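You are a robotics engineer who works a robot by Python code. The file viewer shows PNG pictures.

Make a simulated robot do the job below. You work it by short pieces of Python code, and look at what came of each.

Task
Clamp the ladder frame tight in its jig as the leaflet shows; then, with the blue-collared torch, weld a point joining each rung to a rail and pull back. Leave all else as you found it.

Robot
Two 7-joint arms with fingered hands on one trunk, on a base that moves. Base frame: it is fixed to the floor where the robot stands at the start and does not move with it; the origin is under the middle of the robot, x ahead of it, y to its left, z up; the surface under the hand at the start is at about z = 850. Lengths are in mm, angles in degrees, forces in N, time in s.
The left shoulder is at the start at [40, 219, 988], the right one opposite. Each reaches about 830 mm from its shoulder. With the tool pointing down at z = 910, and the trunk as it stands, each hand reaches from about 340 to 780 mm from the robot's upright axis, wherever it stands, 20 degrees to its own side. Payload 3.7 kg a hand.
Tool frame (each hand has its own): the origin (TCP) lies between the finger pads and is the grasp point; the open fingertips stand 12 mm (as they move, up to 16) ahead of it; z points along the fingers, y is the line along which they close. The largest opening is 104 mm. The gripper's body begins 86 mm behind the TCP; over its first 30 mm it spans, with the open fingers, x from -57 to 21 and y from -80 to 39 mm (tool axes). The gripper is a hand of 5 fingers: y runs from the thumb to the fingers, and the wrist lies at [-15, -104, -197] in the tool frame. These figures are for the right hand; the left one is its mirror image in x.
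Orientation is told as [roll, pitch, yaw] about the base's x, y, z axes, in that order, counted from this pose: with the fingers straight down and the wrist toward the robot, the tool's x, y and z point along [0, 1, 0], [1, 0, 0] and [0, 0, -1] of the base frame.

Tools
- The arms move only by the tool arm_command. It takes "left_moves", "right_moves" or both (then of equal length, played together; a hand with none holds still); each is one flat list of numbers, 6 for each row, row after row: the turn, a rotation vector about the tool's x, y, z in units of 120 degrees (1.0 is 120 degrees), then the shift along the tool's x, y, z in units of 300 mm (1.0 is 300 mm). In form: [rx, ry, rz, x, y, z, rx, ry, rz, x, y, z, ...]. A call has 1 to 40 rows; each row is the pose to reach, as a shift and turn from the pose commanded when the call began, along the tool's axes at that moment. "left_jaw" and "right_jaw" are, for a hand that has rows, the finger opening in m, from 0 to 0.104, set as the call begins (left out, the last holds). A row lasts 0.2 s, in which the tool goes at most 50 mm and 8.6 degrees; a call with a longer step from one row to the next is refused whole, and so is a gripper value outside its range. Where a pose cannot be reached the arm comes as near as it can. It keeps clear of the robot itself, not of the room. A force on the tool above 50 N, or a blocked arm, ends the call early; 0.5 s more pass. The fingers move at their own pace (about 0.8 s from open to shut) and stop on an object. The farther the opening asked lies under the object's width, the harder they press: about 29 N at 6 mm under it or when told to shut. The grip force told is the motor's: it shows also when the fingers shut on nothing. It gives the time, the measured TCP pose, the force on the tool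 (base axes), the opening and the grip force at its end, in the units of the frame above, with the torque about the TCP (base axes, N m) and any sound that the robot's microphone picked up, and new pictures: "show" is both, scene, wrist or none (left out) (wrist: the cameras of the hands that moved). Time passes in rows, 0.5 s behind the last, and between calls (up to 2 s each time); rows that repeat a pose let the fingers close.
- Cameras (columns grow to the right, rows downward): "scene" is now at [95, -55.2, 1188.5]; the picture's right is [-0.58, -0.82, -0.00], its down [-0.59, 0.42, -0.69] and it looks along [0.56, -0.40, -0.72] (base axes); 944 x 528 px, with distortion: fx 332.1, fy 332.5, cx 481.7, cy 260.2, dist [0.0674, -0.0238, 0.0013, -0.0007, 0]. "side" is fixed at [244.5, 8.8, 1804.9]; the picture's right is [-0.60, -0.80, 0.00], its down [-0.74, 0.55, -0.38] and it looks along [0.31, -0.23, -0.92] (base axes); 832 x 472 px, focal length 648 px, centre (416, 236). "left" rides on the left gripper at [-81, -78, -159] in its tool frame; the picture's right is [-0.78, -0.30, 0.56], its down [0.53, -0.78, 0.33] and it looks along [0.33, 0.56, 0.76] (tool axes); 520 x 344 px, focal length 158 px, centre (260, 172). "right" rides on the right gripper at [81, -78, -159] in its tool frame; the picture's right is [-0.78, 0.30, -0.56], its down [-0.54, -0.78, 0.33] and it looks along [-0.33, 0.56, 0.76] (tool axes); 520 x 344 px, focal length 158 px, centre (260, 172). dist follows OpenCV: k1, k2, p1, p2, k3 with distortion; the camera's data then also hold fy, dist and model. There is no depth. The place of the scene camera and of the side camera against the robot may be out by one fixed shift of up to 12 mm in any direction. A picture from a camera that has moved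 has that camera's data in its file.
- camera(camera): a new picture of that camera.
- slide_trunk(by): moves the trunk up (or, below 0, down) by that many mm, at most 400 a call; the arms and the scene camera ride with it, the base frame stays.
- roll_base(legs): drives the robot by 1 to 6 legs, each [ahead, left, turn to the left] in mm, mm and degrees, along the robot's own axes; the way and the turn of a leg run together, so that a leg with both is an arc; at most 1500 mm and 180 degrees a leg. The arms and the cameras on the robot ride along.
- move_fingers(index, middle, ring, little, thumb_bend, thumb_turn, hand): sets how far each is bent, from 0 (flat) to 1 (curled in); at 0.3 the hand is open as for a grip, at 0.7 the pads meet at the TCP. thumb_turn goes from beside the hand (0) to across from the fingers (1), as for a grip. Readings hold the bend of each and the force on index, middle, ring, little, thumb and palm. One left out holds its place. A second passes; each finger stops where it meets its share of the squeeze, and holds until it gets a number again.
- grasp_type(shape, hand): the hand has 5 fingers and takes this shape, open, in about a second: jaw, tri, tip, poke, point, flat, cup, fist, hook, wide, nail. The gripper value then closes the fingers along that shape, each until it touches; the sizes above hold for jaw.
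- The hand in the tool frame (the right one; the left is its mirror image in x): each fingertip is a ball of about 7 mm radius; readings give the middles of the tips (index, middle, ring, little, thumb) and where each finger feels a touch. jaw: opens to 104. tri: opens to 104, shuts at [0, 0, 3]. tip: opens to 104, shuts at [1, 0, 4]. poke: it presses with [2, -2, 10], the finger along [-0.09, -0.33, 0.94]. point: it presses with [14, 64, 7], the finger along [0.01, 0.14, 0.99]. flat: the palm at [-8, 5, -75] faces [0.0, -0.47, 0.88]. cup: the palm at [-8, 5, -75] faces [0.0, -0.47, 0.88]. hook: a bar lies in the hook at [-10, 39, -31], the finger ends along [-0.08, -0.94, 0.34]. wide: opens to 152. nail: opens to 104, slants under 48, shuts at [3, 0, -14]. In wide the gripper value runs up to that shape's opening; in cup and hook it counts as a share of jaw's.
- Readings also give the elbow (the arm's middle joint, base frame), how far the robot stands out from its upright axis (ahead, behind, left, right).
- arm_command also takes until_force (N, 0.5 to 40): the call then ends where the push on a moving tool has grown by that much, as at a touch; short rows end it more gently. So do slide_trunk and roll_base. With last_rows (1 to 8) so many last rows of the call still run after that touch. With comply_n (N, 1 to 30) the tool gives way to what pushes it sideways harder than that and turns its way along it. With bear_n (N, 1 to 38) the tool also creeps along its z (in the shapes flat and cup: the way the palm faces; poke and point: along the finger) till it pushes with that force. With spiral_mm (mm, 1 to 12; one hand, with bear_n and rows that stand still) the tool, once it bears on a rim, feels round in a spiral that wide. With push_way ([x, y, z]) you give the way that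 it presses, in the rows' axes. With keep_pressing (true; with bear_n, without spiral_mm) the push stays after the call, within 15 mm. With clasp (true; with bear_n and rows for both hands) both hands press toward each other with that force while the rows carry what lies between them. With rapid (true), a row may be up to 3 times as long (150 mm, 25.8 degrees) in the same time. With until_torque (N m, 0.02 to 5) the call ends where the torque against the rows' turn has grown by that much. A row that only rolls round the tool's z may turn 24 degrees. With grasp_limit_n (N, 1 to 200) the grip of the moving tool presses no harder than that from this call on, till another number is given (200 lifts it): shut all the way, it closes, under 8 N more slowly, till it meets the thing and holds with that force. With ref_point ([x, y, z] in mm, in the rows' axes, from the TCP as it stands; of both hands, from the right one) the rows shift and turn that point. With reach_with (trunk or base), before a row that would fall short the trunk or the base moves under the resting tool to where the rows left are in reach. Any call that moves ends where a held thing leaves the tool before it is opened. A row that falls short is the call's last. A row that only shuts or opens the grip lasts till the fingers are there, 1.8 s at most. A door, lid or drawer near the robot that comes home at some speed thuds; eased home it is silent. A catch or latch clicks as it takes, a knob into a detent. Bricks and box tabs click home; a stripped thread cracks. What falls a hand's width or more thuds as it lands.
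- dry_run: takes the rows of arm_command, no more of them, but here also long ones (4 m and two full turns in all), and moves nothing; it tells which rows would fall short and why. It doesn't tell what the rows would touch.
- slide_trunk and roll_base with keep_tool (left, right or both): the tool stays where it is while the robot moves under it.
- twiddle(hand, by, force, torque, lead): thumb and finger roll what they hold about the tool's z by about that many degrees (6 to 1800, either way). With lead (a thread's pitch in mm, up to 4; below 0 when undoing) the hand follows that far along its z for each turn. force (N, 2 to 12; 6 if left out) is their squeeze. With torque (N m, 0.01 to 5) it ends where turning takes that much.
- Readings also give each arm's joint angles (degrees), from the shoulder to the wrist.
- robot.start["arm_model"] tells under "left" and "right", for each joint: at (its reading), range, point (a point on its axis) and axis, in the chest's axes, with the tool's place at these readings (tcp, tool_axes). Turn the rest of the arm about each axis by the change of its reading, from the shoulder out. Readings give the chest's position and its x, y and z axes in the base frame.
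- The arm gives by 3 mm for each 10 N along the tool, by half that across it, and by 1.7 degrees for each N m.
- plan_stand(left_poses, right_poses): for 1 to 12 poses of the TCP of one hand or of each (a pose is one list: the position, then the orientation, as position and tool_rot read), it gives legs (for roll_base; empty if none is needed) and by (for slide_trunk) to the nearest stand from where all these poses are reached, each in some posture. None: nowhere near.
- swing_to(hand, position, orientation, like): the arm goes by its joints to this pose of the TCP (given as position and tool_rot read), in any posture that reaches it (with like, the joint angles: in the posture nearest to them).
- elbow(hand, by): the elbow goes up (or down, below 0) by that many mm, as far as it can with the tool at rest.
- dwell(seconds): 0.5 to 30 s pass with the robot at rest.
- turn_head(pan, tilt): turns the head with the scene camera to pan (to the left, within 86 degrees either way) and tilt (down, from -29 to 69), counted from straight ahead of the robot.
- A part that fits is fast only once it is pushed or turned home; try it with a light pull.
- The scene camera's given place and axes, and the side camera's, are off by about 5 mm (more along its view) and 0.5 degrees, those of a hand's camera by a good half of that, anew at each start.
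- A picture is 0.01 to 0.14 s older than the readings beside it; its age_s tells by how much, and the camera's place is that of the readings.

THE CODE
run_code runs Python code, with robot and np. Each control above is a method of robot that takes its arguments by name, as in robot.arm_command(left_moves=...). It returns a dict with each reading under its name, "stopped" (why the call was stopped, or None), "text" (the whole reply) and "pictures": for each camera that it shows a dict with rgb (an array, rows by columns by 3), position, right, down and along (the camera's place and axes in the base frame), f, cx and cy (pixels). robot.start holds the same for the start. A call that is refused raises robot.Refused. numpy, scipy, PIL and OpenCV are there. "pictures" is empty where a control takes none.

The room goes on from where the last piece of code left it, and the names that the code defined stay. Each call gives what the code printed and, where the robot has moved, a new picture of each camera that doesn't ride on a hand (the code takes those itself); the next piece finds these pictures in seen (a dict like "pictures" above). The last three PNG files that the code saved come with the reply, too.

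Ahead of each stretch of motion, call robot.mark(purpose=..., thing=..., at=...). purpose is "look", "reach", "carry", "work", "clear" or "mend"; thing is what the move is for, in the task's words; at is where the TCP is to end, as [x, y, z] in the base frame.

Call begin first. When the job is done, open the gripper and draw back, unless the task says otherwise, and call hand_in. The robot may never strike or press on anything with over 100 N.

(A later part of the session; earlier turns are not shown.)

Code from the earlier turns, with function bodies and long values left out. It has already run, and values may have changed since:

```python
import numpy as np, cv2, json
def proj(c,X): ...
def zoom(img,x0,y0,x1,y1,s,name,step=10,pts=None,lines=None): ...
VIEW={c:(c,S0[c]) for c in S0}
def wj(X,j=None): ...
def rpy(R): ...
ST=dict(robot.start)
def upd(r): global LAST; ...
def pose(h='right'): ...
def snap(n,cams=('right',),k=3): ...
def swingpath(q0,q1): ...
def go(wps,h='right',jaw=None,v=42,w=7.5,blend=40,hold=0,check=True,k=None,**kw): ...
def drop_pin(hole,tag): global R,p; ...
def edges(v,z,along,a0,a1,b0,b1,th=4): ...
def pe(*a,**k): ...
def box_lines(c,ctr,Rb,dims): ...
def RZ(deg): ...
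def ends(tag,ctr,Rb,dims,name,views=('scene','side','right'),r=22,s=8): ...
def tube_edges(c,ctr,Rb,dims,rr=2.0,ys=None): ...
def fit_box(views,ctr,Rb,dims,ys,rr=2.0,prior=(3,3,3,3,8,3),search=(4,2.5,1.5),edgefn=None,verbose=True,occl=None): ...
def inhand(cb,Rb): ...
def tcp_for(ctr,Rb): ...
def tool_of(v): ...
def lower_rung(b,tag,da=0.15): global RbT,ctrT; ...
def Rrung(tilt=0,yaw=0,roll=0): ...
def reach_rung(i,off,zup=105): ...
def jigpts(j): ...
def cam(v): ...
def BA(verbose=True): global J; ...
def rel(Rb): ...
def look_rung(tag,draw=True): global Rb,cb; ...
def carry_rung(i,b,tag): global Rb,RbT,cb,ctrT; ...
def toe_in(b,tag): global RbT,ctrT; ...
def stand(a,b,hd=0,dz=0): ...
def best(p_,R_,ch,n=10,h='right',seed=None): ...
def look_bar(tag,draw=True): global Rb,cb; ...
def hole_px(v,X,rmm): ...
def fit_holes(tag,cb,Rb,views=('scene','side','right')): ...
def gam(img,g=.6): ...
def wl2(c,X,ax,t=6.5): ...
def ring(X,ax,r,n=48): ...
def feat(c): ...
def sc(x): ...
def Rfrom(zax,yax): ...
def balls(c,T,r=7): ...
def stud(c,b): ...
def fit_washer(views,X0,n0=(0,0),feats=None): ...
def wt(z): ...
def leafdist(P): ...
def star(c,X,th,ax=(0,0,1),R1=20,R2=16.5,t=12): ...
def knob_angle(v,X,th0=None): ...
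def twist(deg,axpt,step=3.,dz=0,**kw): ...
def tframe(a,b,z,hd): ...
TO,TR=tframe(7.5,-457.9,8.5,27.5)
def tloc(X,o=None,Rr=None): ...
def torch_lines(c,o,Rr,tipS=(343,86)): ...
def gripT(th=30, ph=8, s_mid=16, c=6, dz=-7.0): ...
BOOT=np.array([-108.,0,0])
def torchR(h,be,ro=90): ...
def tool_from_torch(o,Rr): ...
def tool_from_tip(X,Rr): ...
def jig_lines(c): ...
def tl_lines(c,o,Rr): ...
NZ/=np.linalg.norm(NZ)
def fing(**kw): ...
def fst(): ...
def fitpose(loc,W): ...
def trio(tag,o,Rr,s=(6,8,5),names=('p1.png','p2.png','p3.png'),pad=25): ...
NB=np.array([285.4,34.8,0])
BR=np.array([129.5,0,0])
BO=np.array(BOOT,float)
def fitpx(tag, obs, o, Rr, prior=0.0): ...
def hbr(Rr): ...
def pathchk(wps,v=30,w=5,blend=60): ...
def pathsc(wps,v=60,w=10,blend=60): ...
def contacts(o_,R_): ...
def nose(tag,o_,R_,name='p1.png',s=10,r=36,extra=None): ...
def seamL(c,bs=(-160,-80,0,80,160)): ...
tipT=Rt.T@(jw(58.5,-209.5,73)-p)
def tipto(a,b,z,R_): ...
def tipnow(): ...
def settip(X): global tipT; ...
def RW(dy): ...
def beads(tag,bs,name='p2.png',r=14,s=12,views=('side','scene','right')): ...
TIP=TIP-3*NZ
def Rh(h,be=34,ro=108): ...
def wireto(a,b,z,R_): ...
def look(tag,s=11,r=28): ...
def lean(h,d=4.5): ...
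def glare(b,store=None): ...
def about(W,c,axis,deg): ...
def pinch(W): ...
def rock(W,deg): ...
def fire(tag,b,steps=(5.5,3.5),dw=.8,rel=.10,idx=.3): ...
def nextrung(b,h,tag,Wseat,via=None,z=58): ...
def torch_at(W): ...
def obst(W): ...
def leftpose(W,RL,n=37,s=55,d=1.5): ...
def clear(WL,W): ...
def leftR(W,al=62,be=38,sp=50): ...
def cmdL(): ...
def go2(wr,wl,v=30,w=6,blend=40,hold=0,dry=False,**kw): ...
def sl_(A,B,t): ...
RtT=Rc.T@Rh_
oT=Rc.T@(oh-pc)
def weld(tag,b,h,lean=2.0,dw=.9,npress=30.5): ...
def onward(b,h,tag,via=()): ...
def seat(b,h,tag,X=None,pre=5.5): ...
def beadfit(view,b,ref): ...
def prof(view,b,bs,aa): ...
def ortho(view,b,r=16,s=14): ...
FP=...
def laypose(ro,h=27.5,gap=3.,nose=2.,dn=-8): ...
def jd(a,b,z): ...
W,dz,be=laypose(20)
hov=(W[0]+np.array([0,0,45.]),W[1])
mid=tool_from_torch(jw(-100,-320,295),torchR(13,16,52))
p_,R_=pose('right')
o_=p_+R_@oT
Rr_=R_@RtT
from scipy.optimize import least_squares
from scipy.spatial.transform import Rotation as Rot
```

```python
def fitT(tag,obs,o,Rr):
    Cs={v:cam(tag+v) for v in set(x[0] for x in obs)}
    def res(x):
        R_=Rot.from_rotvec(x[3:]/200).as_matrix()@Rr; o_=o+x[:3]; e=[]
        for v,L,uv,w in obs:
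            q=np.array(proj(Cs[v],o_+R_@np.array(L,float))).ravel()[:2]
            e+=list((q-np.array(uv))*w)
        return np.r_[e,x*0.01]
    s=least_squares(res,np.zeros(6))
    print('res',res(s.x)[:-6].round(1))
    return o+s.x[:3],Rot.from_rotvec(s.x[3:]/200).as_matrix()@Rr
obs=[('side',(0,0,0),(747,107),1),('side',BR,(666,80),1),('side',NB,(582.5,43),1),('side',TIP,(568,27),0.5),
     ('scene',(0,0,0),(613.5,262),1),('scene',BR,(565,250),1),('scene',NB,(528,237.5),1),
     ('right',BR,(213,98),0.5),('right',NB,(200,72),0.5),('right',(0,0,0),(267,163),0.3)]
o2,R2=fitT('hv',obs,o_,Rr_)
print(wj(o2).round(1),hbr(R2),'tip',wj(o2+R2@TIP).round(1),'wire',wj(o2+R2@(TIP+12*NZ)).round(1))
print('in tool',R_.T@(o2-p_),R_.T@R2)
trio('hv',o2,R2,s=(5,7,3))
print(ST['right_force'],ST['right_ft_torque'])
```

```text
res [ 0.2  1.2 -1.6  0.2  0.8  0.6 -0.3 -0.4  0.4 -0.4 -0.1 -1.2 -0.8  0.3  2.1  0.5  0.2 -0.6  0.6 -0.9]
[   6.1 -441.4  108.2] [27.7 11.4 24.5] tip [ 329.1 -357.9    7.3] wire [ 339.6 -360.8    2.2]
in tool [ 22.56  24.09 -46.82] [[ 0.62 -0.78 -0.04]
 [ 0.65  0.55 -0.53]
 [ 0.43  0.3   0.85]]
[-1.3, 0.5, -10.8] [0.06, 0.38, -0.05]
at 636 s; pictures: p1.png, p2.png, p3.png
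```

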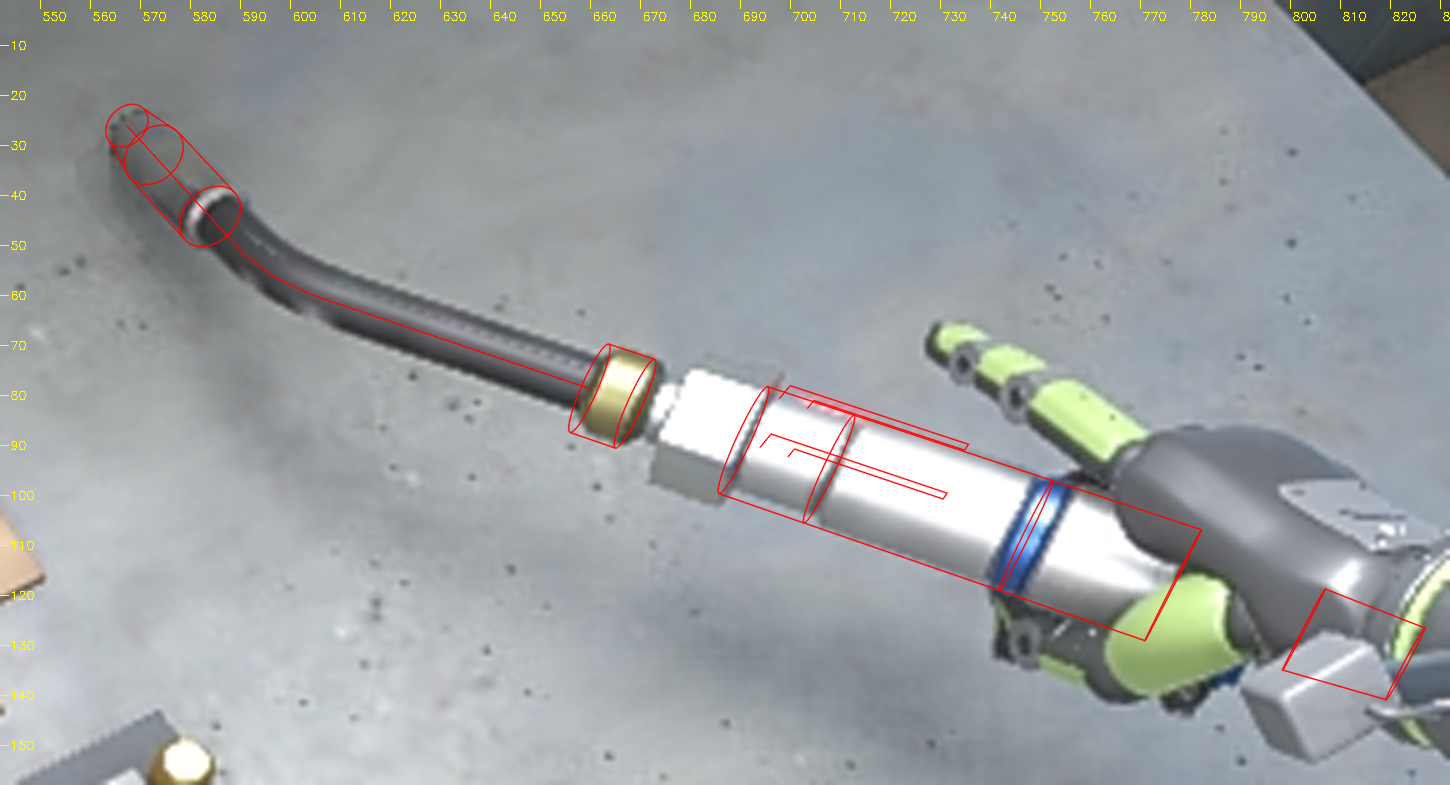

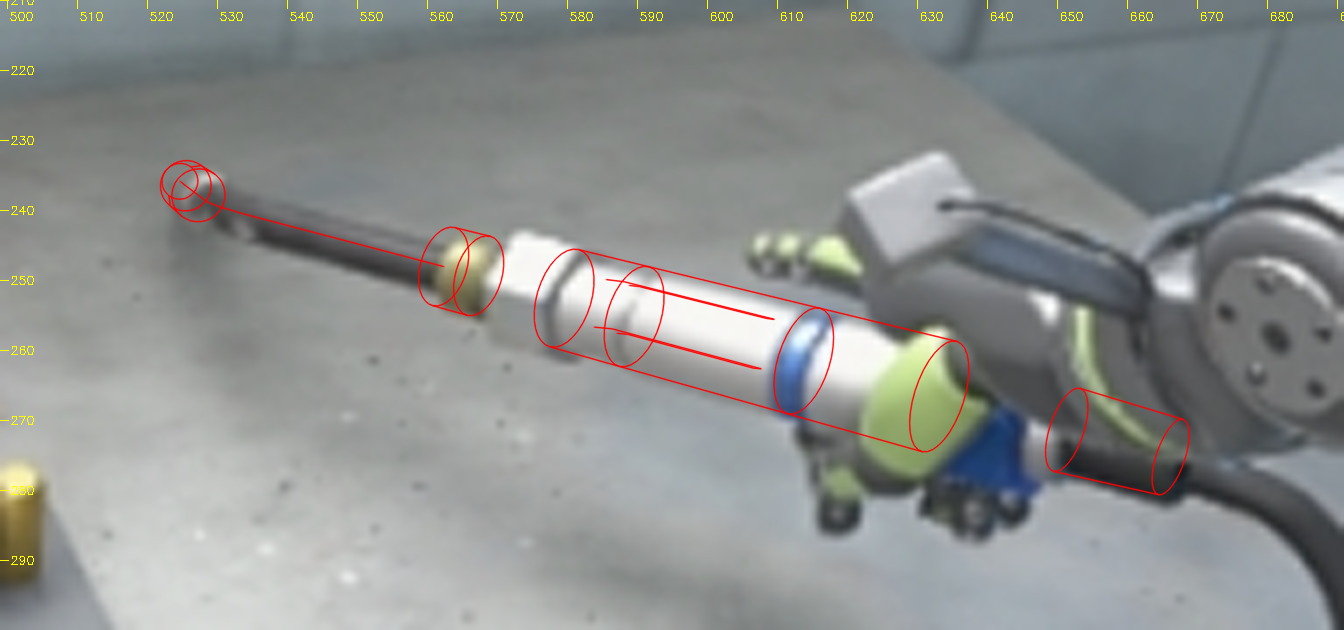

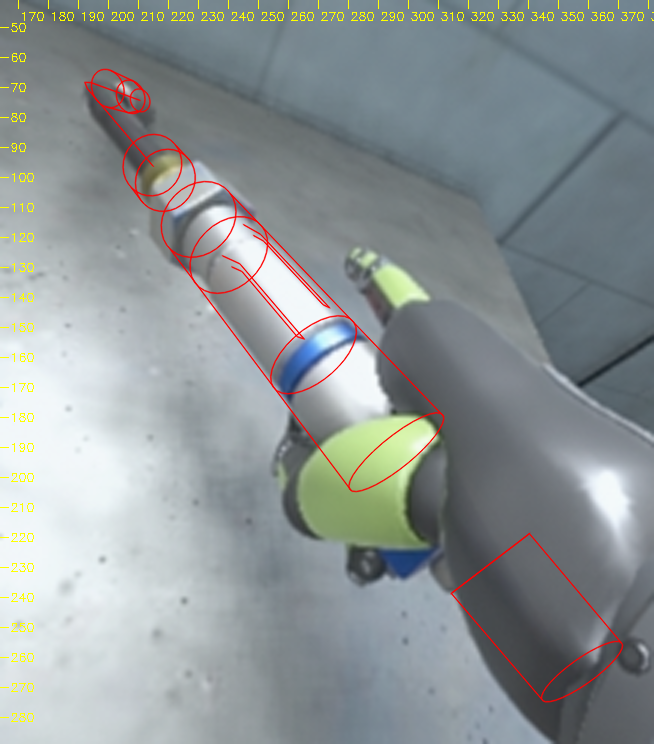

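```python
oT_old,RtT_old,tipT_old=oT.copy(),RtT.copy(),tipT.copy()
oT=R_.T@(o2-p_); RtT=R_.T@R2; tipT=oT+RtT@TIP
for ro in (8,12,16,20,24):
    for dn in (-8,):
        W,dz,be=laypose(ro,gap=3,nose=-4,dn=dn)
        o=W[0]+W[1]@oT; Rr=W[1]@RtT
        print(ro,wj(W[0]).round(1),np.round(rpy(W[1]),1),'dz',round(dz,1),'be',round(be,1),'o',wj(o).round(1),'tip',wj(o+Rr@TIP).round(1))
        print('    FP z',np.array([wj(W[0]+W[1]@f)[2]-7+12 for f in FP]).round(0))
        print('    handle offset in tool to rest', (W[1].T@(TO-W[0])).round(0), 'down in tool',(W[1].T@np.array([0,0,-1.])).round(2))
```

```text
8 [  -5.6 -468.2   18.8] [  1.1 -17.9 -21. ] dz 62.7 be 11.6 o [   7.4 -449.    71.2] tip [ 337.7 -370.7   -8. ]
    FP z [26. 25. 38. 30. 30. 29. 42. 38. 43. 54. 24. 19.  9.  4. 83.]
    handle offset in tool to rest [13.  7. 13.] down in tool [-0.02 -0.31  0.95]
12 [  -6.6 -464.3   17.1] [  5.  -16.2 -22.9] dz 62.0 be 10.4 o [   7.4 -449.    70.5] tip [ 337.6 -369.6   -8. ]
    FP z [23. 22. 34. 26. 26. 25. 36. 33. 38. 52. 22. 18.  8.  4. 79.]
    handle offset in tool to rest [ 9.  9. 12.] down in tool [-0.08 -0.28  0.96]
16 [  -7.5 -460.4   15.3] [  8.8 -14.3 -24.6] dz 60.9 be 9.3 o [   7.4 -449.    69.4] tip [ 337.5 -368.1   -8. ]
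    FP z [20. 18. 29. 23. 21. 20. 31. 28. 32. 49. 21. 17.  8.  4. 75.]
    handle offset in tool to rest [ 5. 12. 11.] down in tool [-0.15 -0.25  0.96]
20 [  -8.3 -456.4   13.3] [ 12.6 -12.4 -26. ] dz 59.4 be 8.1 o [   7.4 -449.    67.9] tip [ 337.3 -366.1   -8. ]
    FP z [17. 14. 25. 19. 17. 15. 25. 23. 26. 47. 20. 15.  7.  4. 70.]
    handle offset in tool to rest [ 2. 14.  9.] down in tool [-0.21 -0.21  0.95]
24 [  -9.1 -452.3   11.2] [ 16.3 -10.4 -27.3] dz 57.5 be 6.8 o [   7.4 -449.    66. ] tip [ 337.1 -363.8   -8. ]
    FP z [14. 11. 20. 15. 13. 10. 19. 18. 20. 44. 19. 14.  6.  4. 65.]
    handle offset in tool to rest [-2. 17.  6.] down in tool [-0.28 -0.18  0.94]
at 636 s; pictures: none, as the robot has not moved
```

```python
oT=np.array([17.,28.5,-43.]); tipT=oT+RtT@TIP
print('nose now',wj(p_+R_@tipT).round(1))
W,dz,be=laypose(21,gap=2,nose=0,dn=-6)
o=W[0]+W[1]@oT; Rr=W[1]@RtT
print(wj(W[0]).round(1),np.round(rpy(W[1]),1),'dz',round(dz,1),'be',round(be,1),'o',wj(o).round(1),'tip',wj(o+Rr@TIP).round(1))
robot.mark(purpose='carry',thing='blue-collared torch',at=[float(x) for x in W[0].round(0)])
r=go([W],v=8,w=1.6,k=0,until_force=14)
fst()
snap('ld',('side','scene','right'))
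p_,R_=pose('right')
trio('ld',p_+R_@oT,R_@RtT,s=(5,7,3))
```

```text
nose now [ 332.4 -363.8    2.8]
[ -10.2 -450.6   12.7] [ 14.5 -12.8 -26.6] dz 55.3 be 6.4 o [   8.3 -450.7   63.8] tip [ 339.7 -366.6   -4. ]
t 638.0 | jig [  -7.4 -449.    14. ] rot [ 14.5 -13.  -18.2] F [-0.6, -0.8, -8.2] T [0.05, 0.07, -0.08] gap 64.0 grip 17.0 ff [0.0, 5.7, 2.3, 4.4, 15.8, 4.9]  
     {'right_touch': [None, [-5.5, 33.0, -48.6], [-28.6, 13.1, -51.4], [-32.4, -20.6, -43.6], [5.2, 21.2, -24.7]]}
   bend [0.0, 0.69, 0.89, 0.88, 0.86, 0.95] tips [[9.7, 99.8, -30.0], [-10.4, 10.7, 2.1], [-23.6, -26.4, -39.0], [-34.1, -21.2, -43.2], [4.3, 21.3, -20.5]]
   touch [None, [-5.5, 33.0, -48.6], [-28.6, 13.1, -51.4], [-32.4, -20.6, -43.6], [5.2, 21.2, -24.7]]
at 638 s; pictures: scene, side, p1.png, p2.png, p3.png
```

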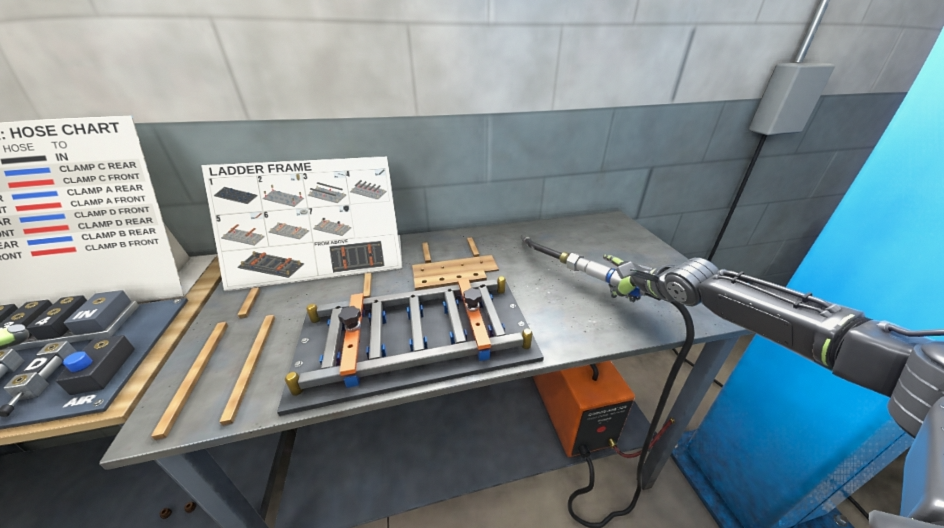

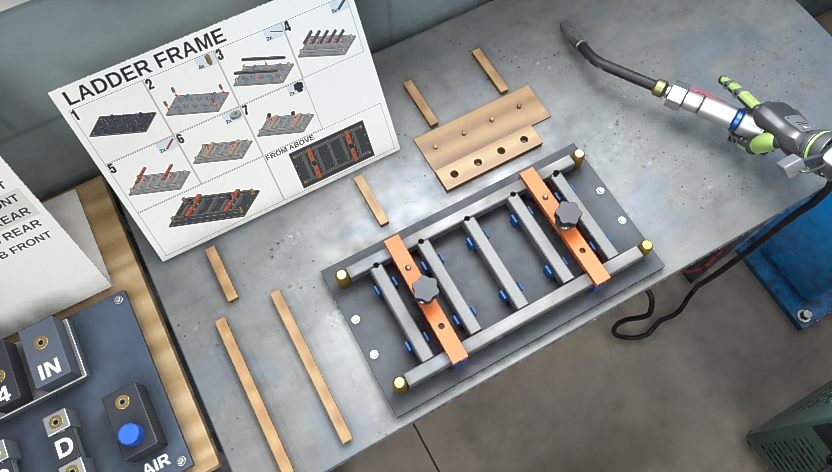

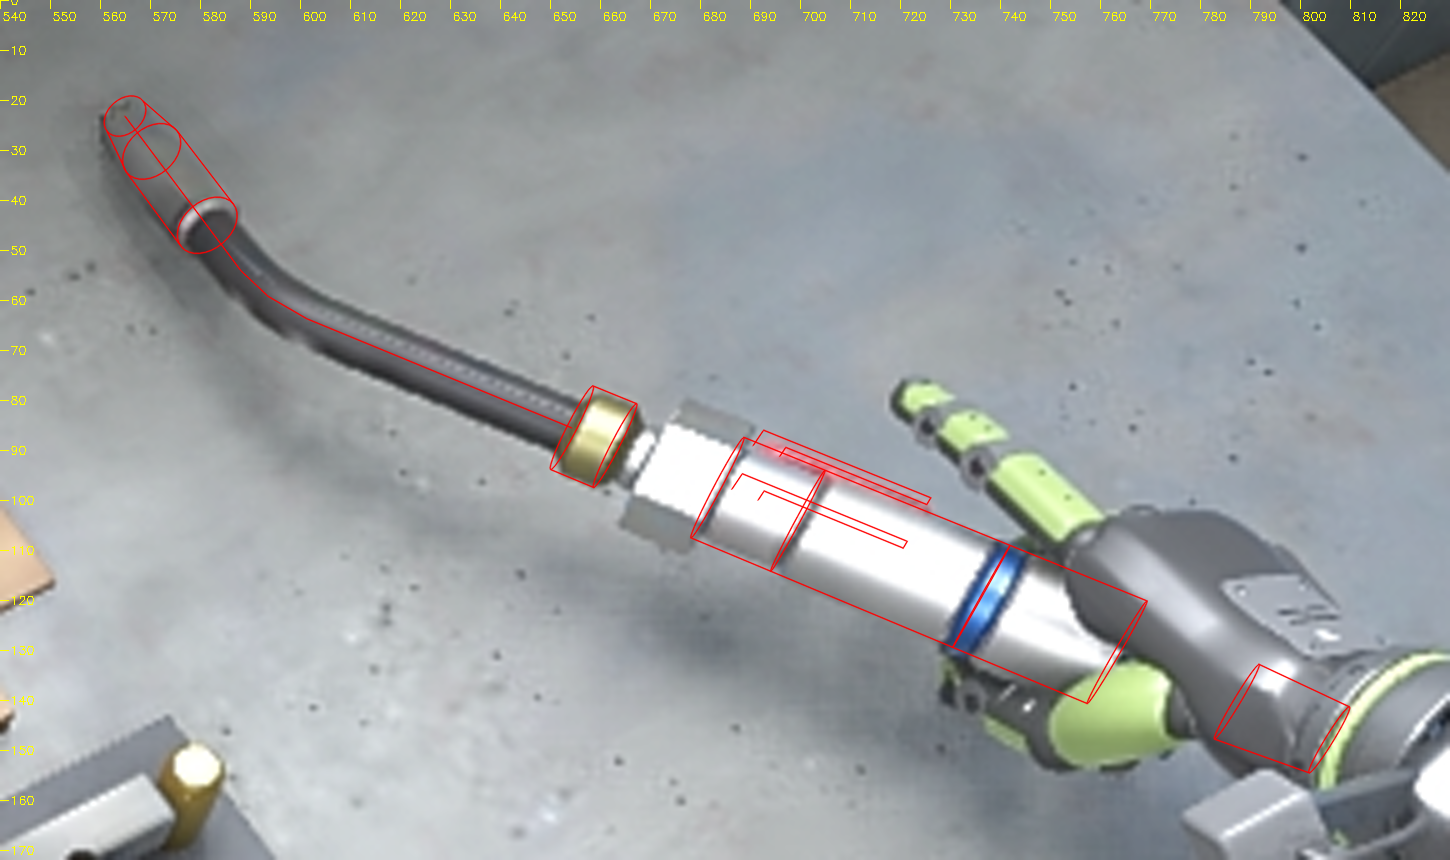

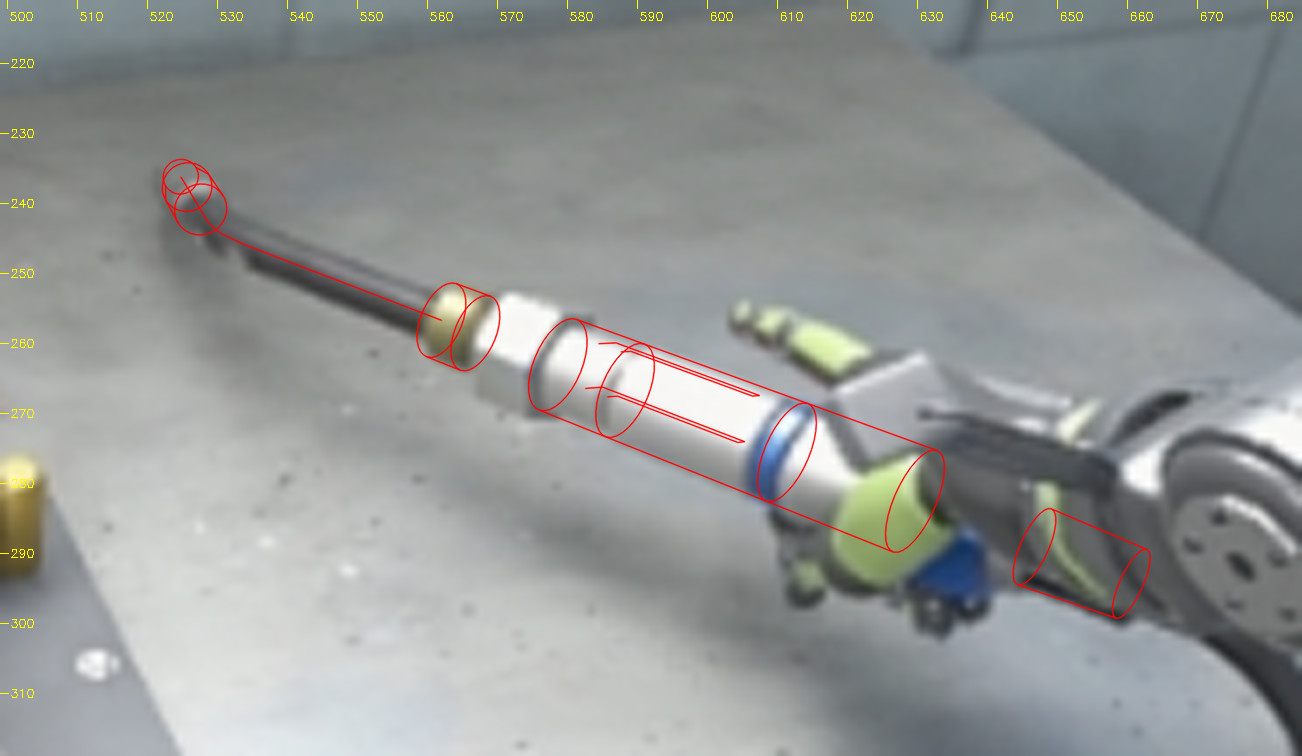

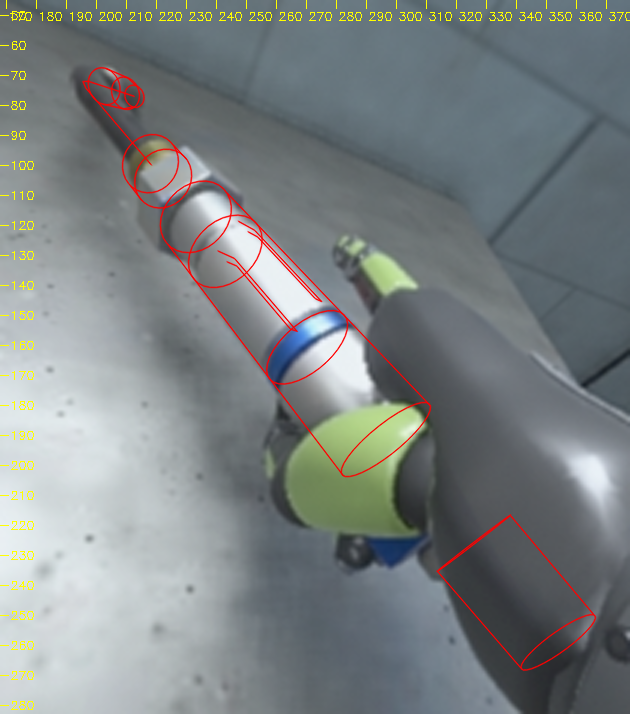

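```python
robot.mark(purpose='carry',thing='blue-collared torch (let the handle down onto the bench)',at=[float(x) for x in p_.round(0)])
fing(hand='right',index=0.0,middle=0.66,ring=0.74,little=0.76,thumb_bend=0.78)
print(LAST.get('heard') if isinstance(LAST,dict) else None)
snap('l1',('side','scene','right'))
p_,R_=pose('right')
trio('l1',p_+R_@oT,R_@RtT,s=(5,7,3))
```

```text
Traceback (most recent call last):
  File "code226", line 2, in <module>
    fing(hand='right',index=0.0,middle=0.66,ring=0.74,little=0.76,thumb_bend=0.78)
    ~~~~^^^^^^^^^^^^^^^^^^^^^^^^^^^^^^^^^^^^^^^^^^^^^^^^^^^^^^^^^^^^^^^^^^^^^^^^^^
  File "code150", line 5, in fing
    r=upd(robot.move_fingers(hand='right',**kw));rep(r);fst();return r
          ~~~~~~~~~~~~~~~~~~^^^^^^^^^^^^^^^^^^^
TypeError: __main__.Robot.__getattr__.<locals>.call() got multiple values for keyword argument 'hand'
at 638 s; pictures: none, as the robot has not moved
```

```python
r=fing(index=0.0,middle=0.66,ring=0.74,little=0.76,thumb_bend=0.78)
print(r.get('heard'))
snap('l1',('side','scene','right'))
p_,R_=pose('right')
trio('l1',p_+R_@oT,R_@RtT,s=(5,7,3))
```

```text
t 640.0 | jig [  -7.4 -449.4   14.4] rot [ 14.7 -13.2 -18.3] F [-0.2, 0.6, -7.9] T [-0.01, -0.06, -0.16] gap 98.0 grip 9.9 ff [0.0, 7.0, 2.4, 2.6, 8.2, 0.0]  
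     {'right_mean force': [-1.51, 0.26, -8.17], 'right_touch': [None, [-6.8, 18.2, -4.1], [-28.5, -5.5, -13.4], [-35.0, -6.2, -22.1], [1.6, -24.8, -27.0]]}
   bend [0.0, 0.66, 0.75, 0.76, 0.65, 0.95] tips [[12.2, 97.6, -24.5], [-11.1, 14.8, 2.8], [-25.8, -6.1, -6.9], [-39.8, -5.2, -19.4], [10.2, -12.9, 2.0]]
   touch [None, [-6.8, 18.2, -4.1], [-28.5, -5.5, -13.4], [-35.0, -6.2, -22.1], [1.6, -24.8, -27.0]]
None
at 640 s; pictures: scene, side, p1.png, p2.png, p3.png
```

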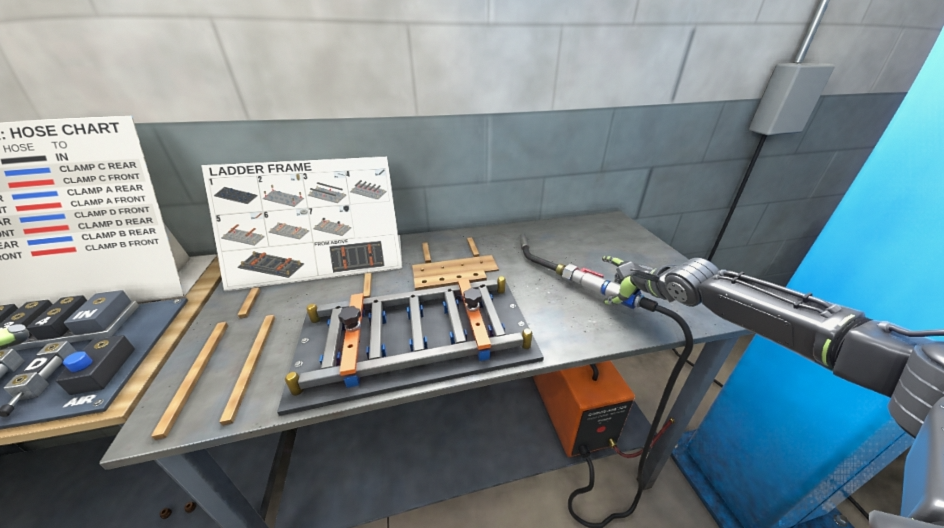

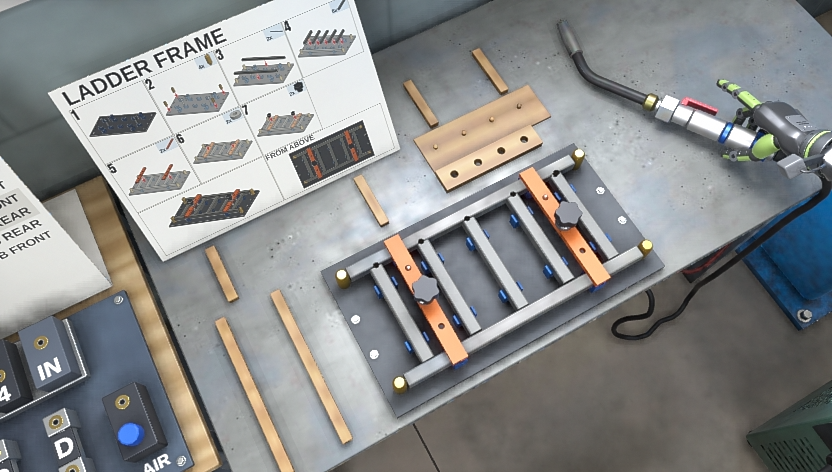

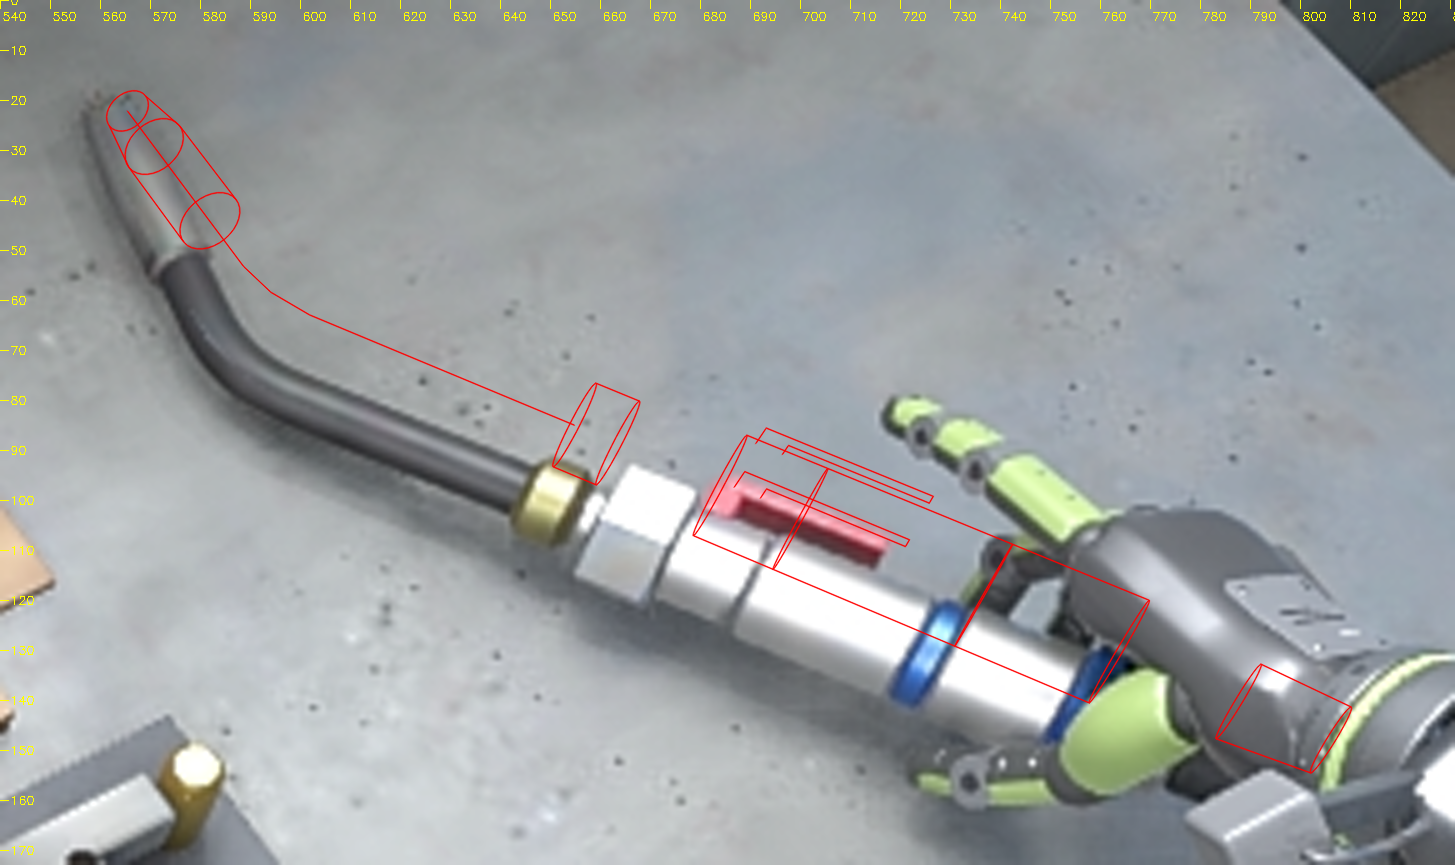

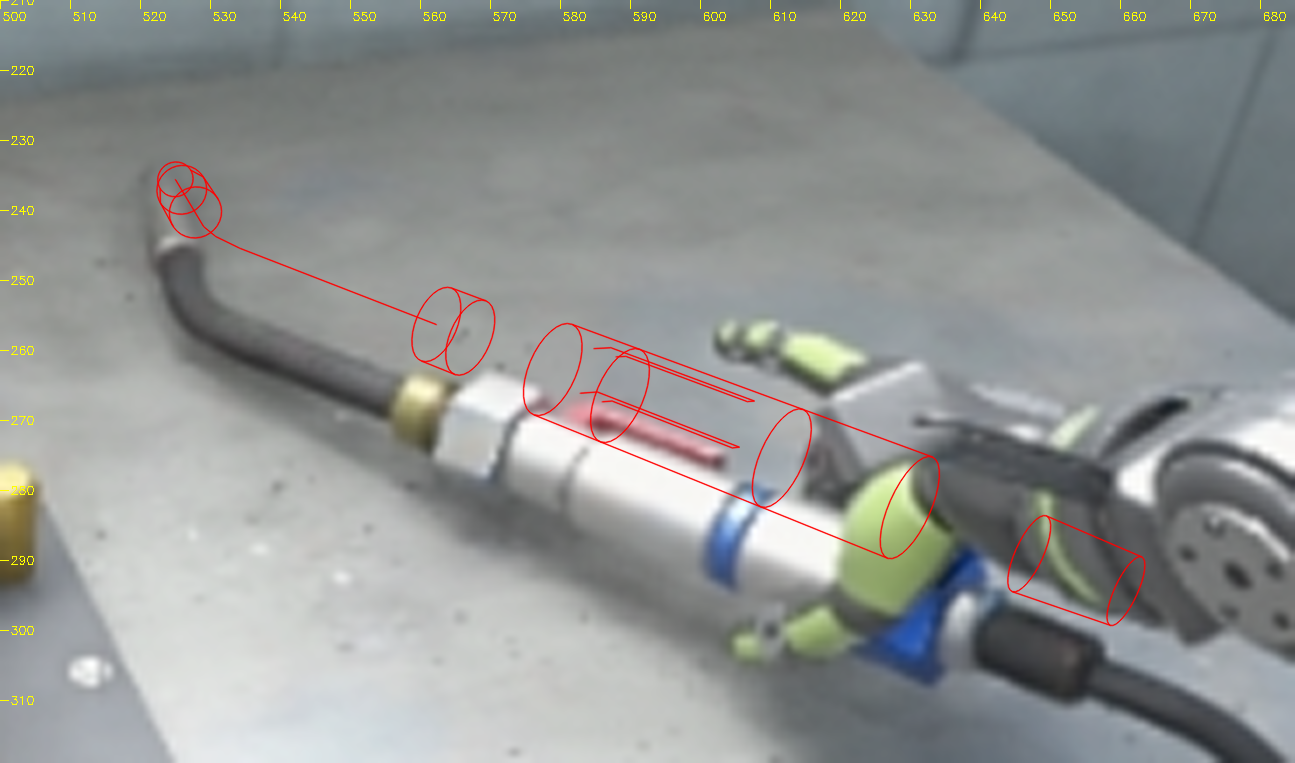

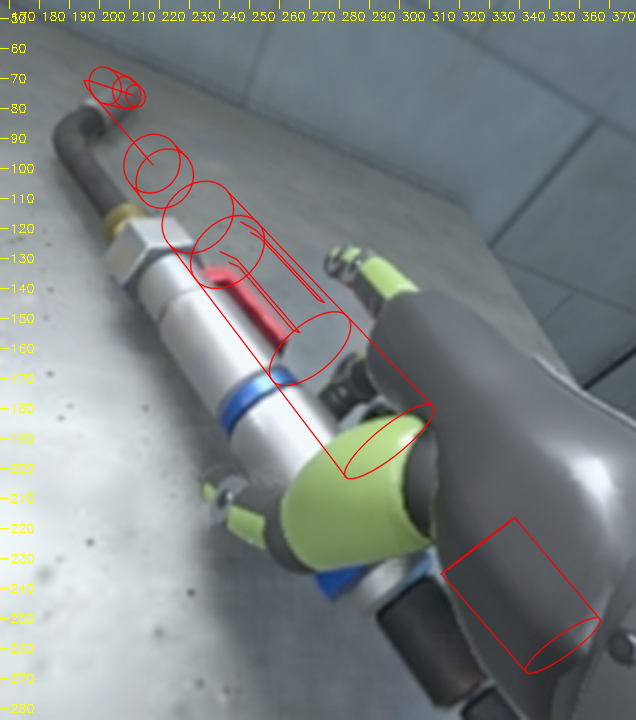

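```python
obs=[('side',(0,0,0),(725.5,130.5),1),('side',BR,(650,100.5),1),('side',NB,(576,53),1),('side',TIP,(562,22),0.5),
     ('scene',(0,0,0),(604.5,286),1),('scene',BR,(559.5,269),1),('scene',NB,(525.5,246),1)]
o3,R3=fitT('l1',obs,p_+R_@oT,R_@RtT)
print(wj(o3).round(1),hbr(R3),'tip',wj(o3+R3@TIP).round(1))
r=fing(index=0.0,middle=0.58,ring=0.64,little=0.64,thumb_bend=0.60)
print(r.get('heard'))
snap('l2',('side','scene','right'))
trio('l2',TO,TR,s=(5,7,3))
```

```text
res [-0.3  0.7 -0.7  0.3 -0.4 -0.5  0.3  0.   1.2 -0.6  0.8 -0.9 -0.1  0.7]
[   9.1 -439.2   40. ] [27.   8.6 -6.5] tip [ 346.3 -361.2   -1.3]
t 642.8 | jig [  -8.6 -449.6   15. ] rot [ 14.5 -13.2 -18.1] F [-1.2, 2.0, 0.7] T [-0.02, 0.0, 0.0] gap 108.7 grip 1.9 ff [0.0, 1.2, 0.1, 0.0, 2.5, 0.0]  
     {'right_mean force': [-0.52, 0.91, -1.9], 'right_touch': [None, [-7.3, 19.9, 3.5], None, None, [6.8, -20.0, 0.7]]}
   bend [0.0, 0.57, 0.64, 0.66, 0.52, 0.95] tips [[12.2, 97.6, -24.5], [-11.6, 24.1, 3.3], [-24.8, 11.6, 2.8], [-38.0, 15.1, -12.4], [10.9, -23.8, 0.8]]
   touch [None, [-7.3, 19.9, 3.5], None, None, [6.8, -20.0, 0.7]]
None
at 643 s; pictures: scene, side, p1.png, p2.png, p3.png
```

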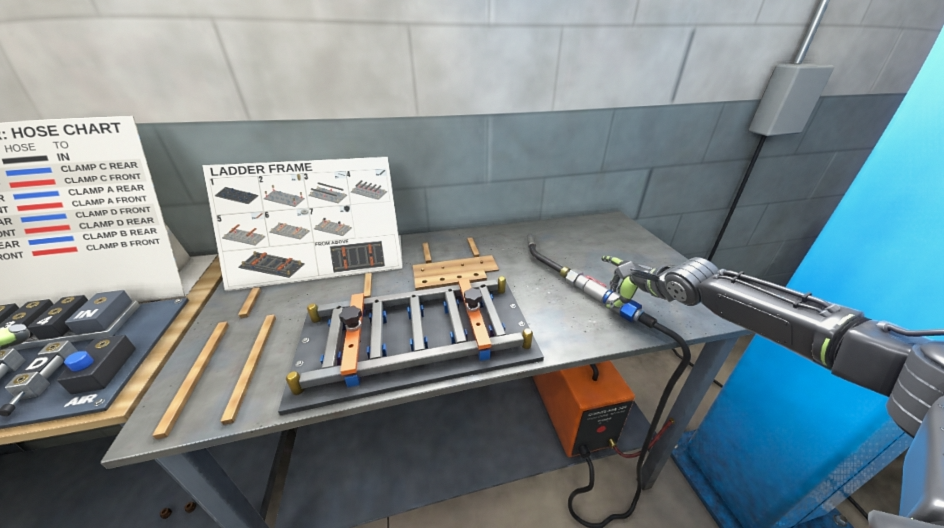

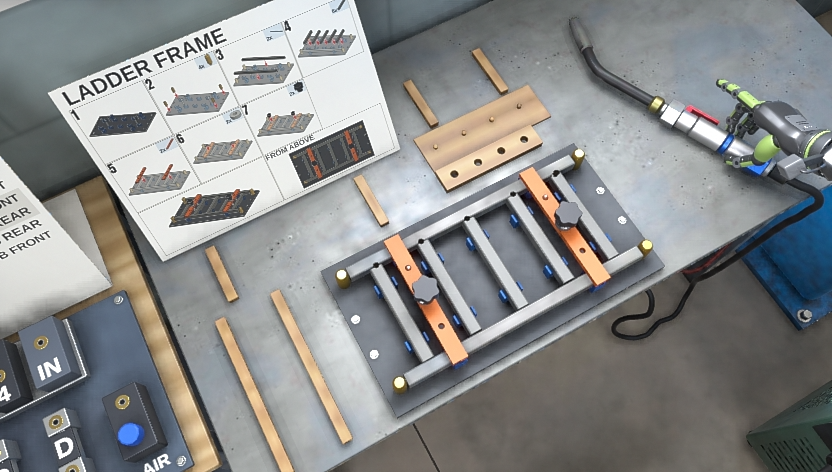

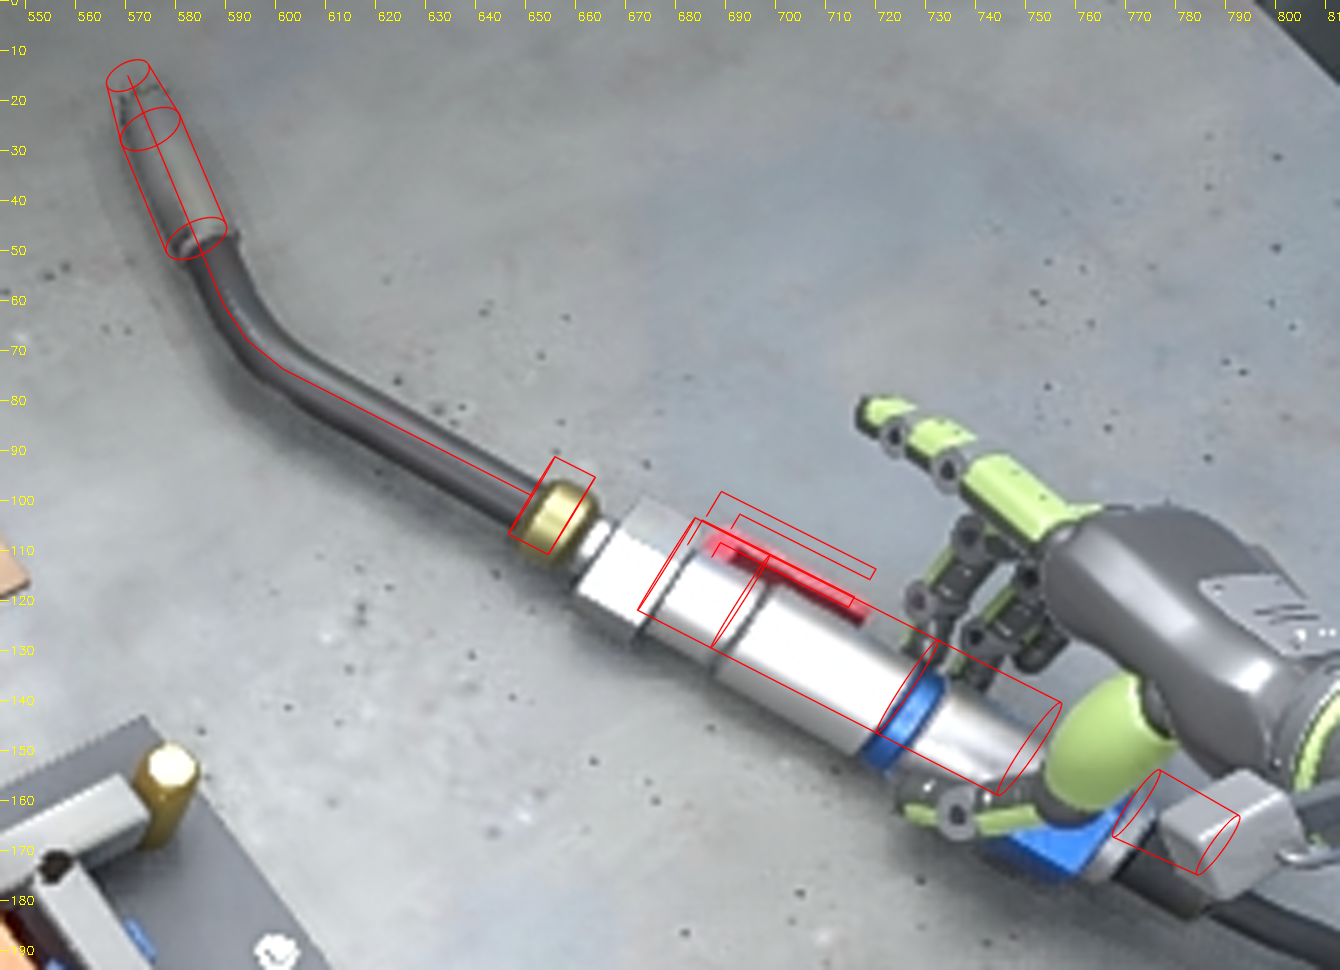

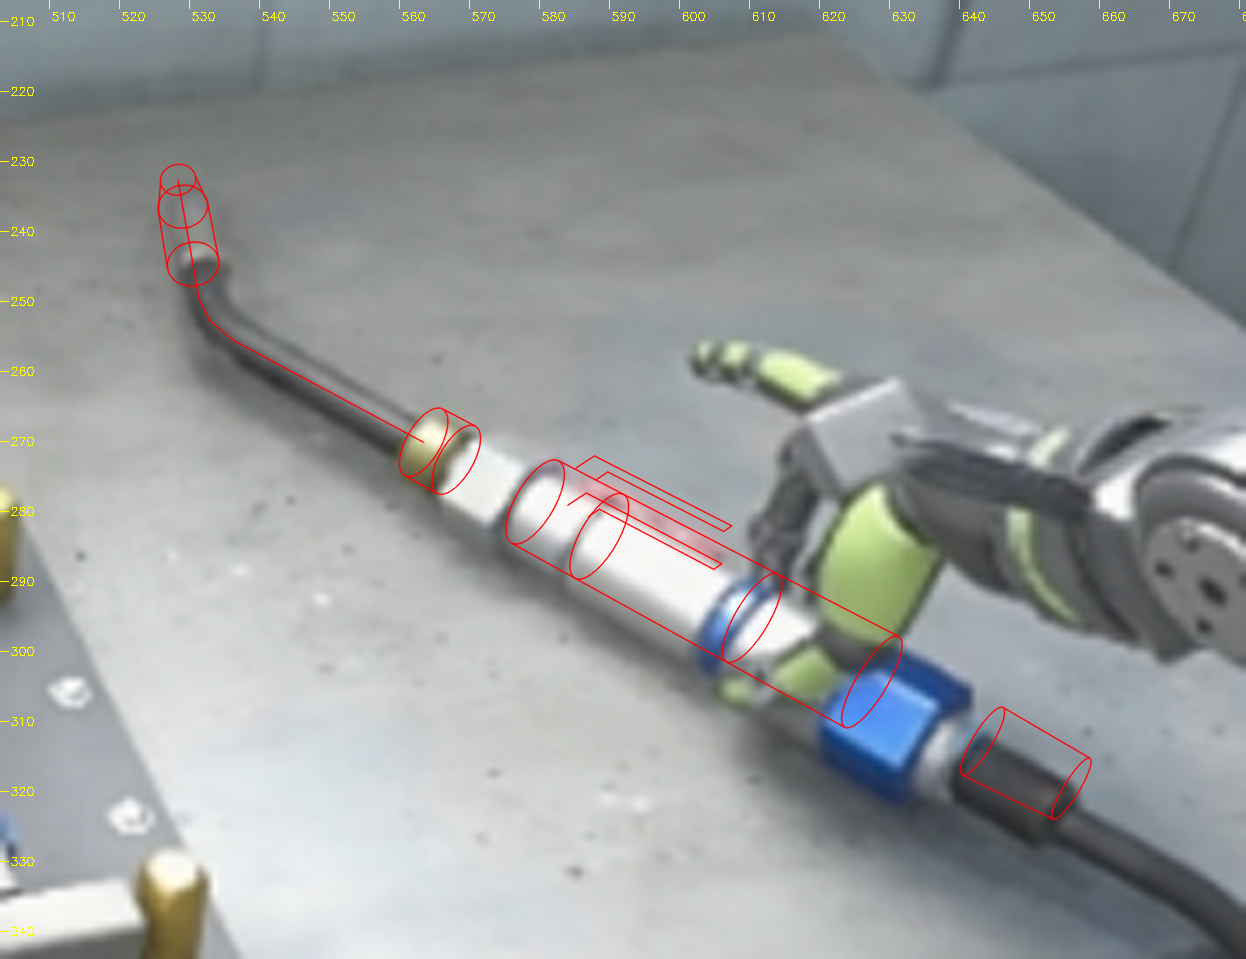

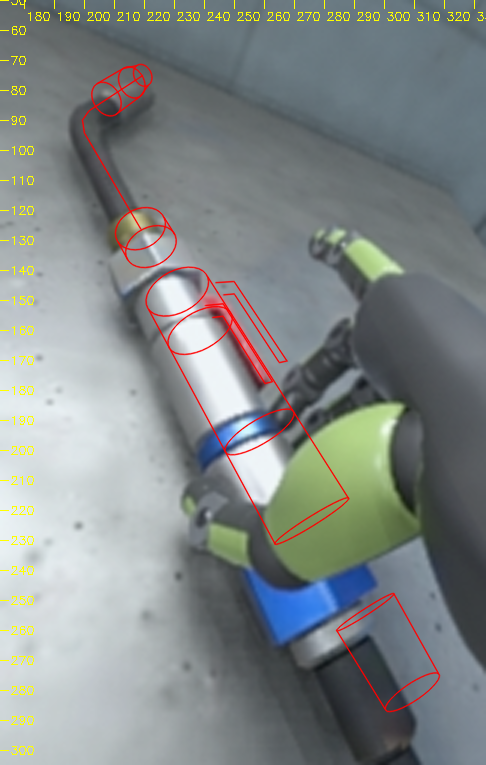

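```python
p_,R_=pose('right')
obs=[('side',(0,0,0),(725.5,143.5),1),('side',BR,(656,104),1),('side',NB,(586.5,49),1),('side',TIP,(573,18),0.5),
     ('scene',(0,0,0),(607.5,296),1),('scene',BR,(564.5,271.5),1),('scene',NB,(531,244.5),1)]
o4,R4=fitT('l2',obs,TO,TR)
print(wj(o4).round(1),hbr(R4),'tip',wj(o4+R4@TIP).round(1),'moved',np.linalg.norm(o4-TO).round(1))
for nm,f in dict(index=[6,59,3],middle=[-11,59,4],ring=[-28,60,0],thumb=[0,-60,2],idx0=[12,98,-24.5],mid0=[-11.6,24,3.3],th0=[10.9,-23.8,.8]).items():
    X=p_+R_@np.array(f,float); print(nm,(R4.T@(X-o4)).round(0),'over bench',round(wj(X)[2]+12-7,1))
up=(p_+np.array([-5,3,70.]),R_)
end=(np.array([215,-640,1090.]),R_)
print(robot.start['right_position'],robot.start['right_tool_rot'],robot.start['left_position'],robot.start['left_tool_rot'])
pathchk([up,end],v=30,w=6,blend=60)
```

```text
res [ 0.4  0.1 -0.5  0.3 -0.6 -0.7  0.6  0.4  0.4  0.1 -0.1 -0.3  0.2  0.2]
[  -4.  -442.    18.2] [24.2  0.8  5.9] tip [ 338.7 -379.8    4.6] moved 21.9
index [ 40.  38. -13.] over bench 32.1
middle [ 30.  51. -10.] over bench 27.0
ring [ 19.  65. -11.] over bench 26.9
thumb [-50. -32.  23.] over bench 4.4
idx0 [ 62.  56. -52.] over bench 68.4
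mid0 [ 4. 30.  1.] over bench 19.5
th0 [-17. -18.   9.] over bench 16.5
[294.1, -393.5, 1108.4] [-0.1, 0.0, 0.0] [568.6, -19.3, 1008.9] [0.0, 0.0, 0.0]
0 tcp [ -11. -450.   20.] tip [ 339. -366.    3.] hbr [27.5  6.4 21. ] q [ 55.  75. -67.  74.  67. -26.  40.] m 70 0.1 elb [ -72. -698. 1113.]
1 tcp [ -12. -449.   40.] tip [ 338. -365.   24.] hbr [27.6  6.3 20.9] q [ 56.  76. -67.  76.  68. -29.  40.] m 68 0.0 elb [ -77. -700. 1120.]
2 tcp [ -15. -447.   70.] tip [ 334. -362.   54.] hbr [27.7  6.2 20.8] q [ 59.  78. -65.  79.  68. -33.  39.] m 65 0.0 elb [ -84. -703. 1129.]
3 tcp [ -29. -441.   96.] tip [ 321. -355.   81.] hbr [27.8  6.2 20.8] q [ 60.  82. -64.  85.  68. -36.  42.] m 59 0.0 elb [ -99. -707. 1141.]
4 tcp [ -49. -432.  116.] tip [ 301. -347.  101.] hbr [27.8  6.2 20.8] q [ 61.  86. -64.  91.  67. -38.  46.] m 53 0.0 elb [-118. -711. 1153.]
5 tcp [ -70. -423.  135.] tip [ 279. -337.  120.] hbr [27.8  6.2 20.8] q [ 61.  90. -63.  98.  66. -41.  49.] m 46 0.0 elb [-138. -713. 1164.]
6 tcp [ -92. -414.  153.] tip [ 258. -328.  139.] hbr [27.8  6.2 20.8] q [ 62.  94. -62. 104.  66. -43.  51.] m 40 0.0 elb [-157. -714. 1175.]
7 tcp [-113. -405.  172.] tip [ 236. -319.  158.] hbr [27.8  6.2 20.8] q [ 63.  97. -61. 109.  67. -45.  53.] m 35 0.0 elb [-175. -713. 1184.]
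8 tcp [-135. -396.  191.] tip [ 215. -310.  177.] hbr [27.8  6.2 20.8] q [ 65. 101. -59. 114.  69. -48.  54.] m 30 0.0 elb [-193. -711. 1192.]
9 tcp [-156. -387.  210.] tip [ 194. -301.  195.] hbr [27.8  6.2 20.8] q [ 66. 104. -57. 118.  71. -51.  55.] m 26 0.0 elb [-209. -708. 1199.]
10 tcp [-171. -380.  223.] tip [ 179. -294.  208.] hbr [27.8  6.2 20.8] q [ 67. 106. -56. 121.  73. -53.  55.] m 23 0.0 elb [-220. -705. 1203.]
11 tcp [-176. -378.  227.] tip [ 174. -292.  213.] hbr [27.8  6.2 20.8] q [ 68. 107. -55. 122.  74. -54.  56.] m 22 0.1 elb [-224. -704. 1204.]
every row is in reach
right fingertips at the last pose, as now bent (base frame): [[299.0, -674.0, 1140.0], [234.0, -660.0, 1091.0], [219.0, -668.0, 1085.0], [213.0, -683.0, 1096.0], [201.0, -620.0, 1087.0]]
at 643 s; pictures: scene, side
```

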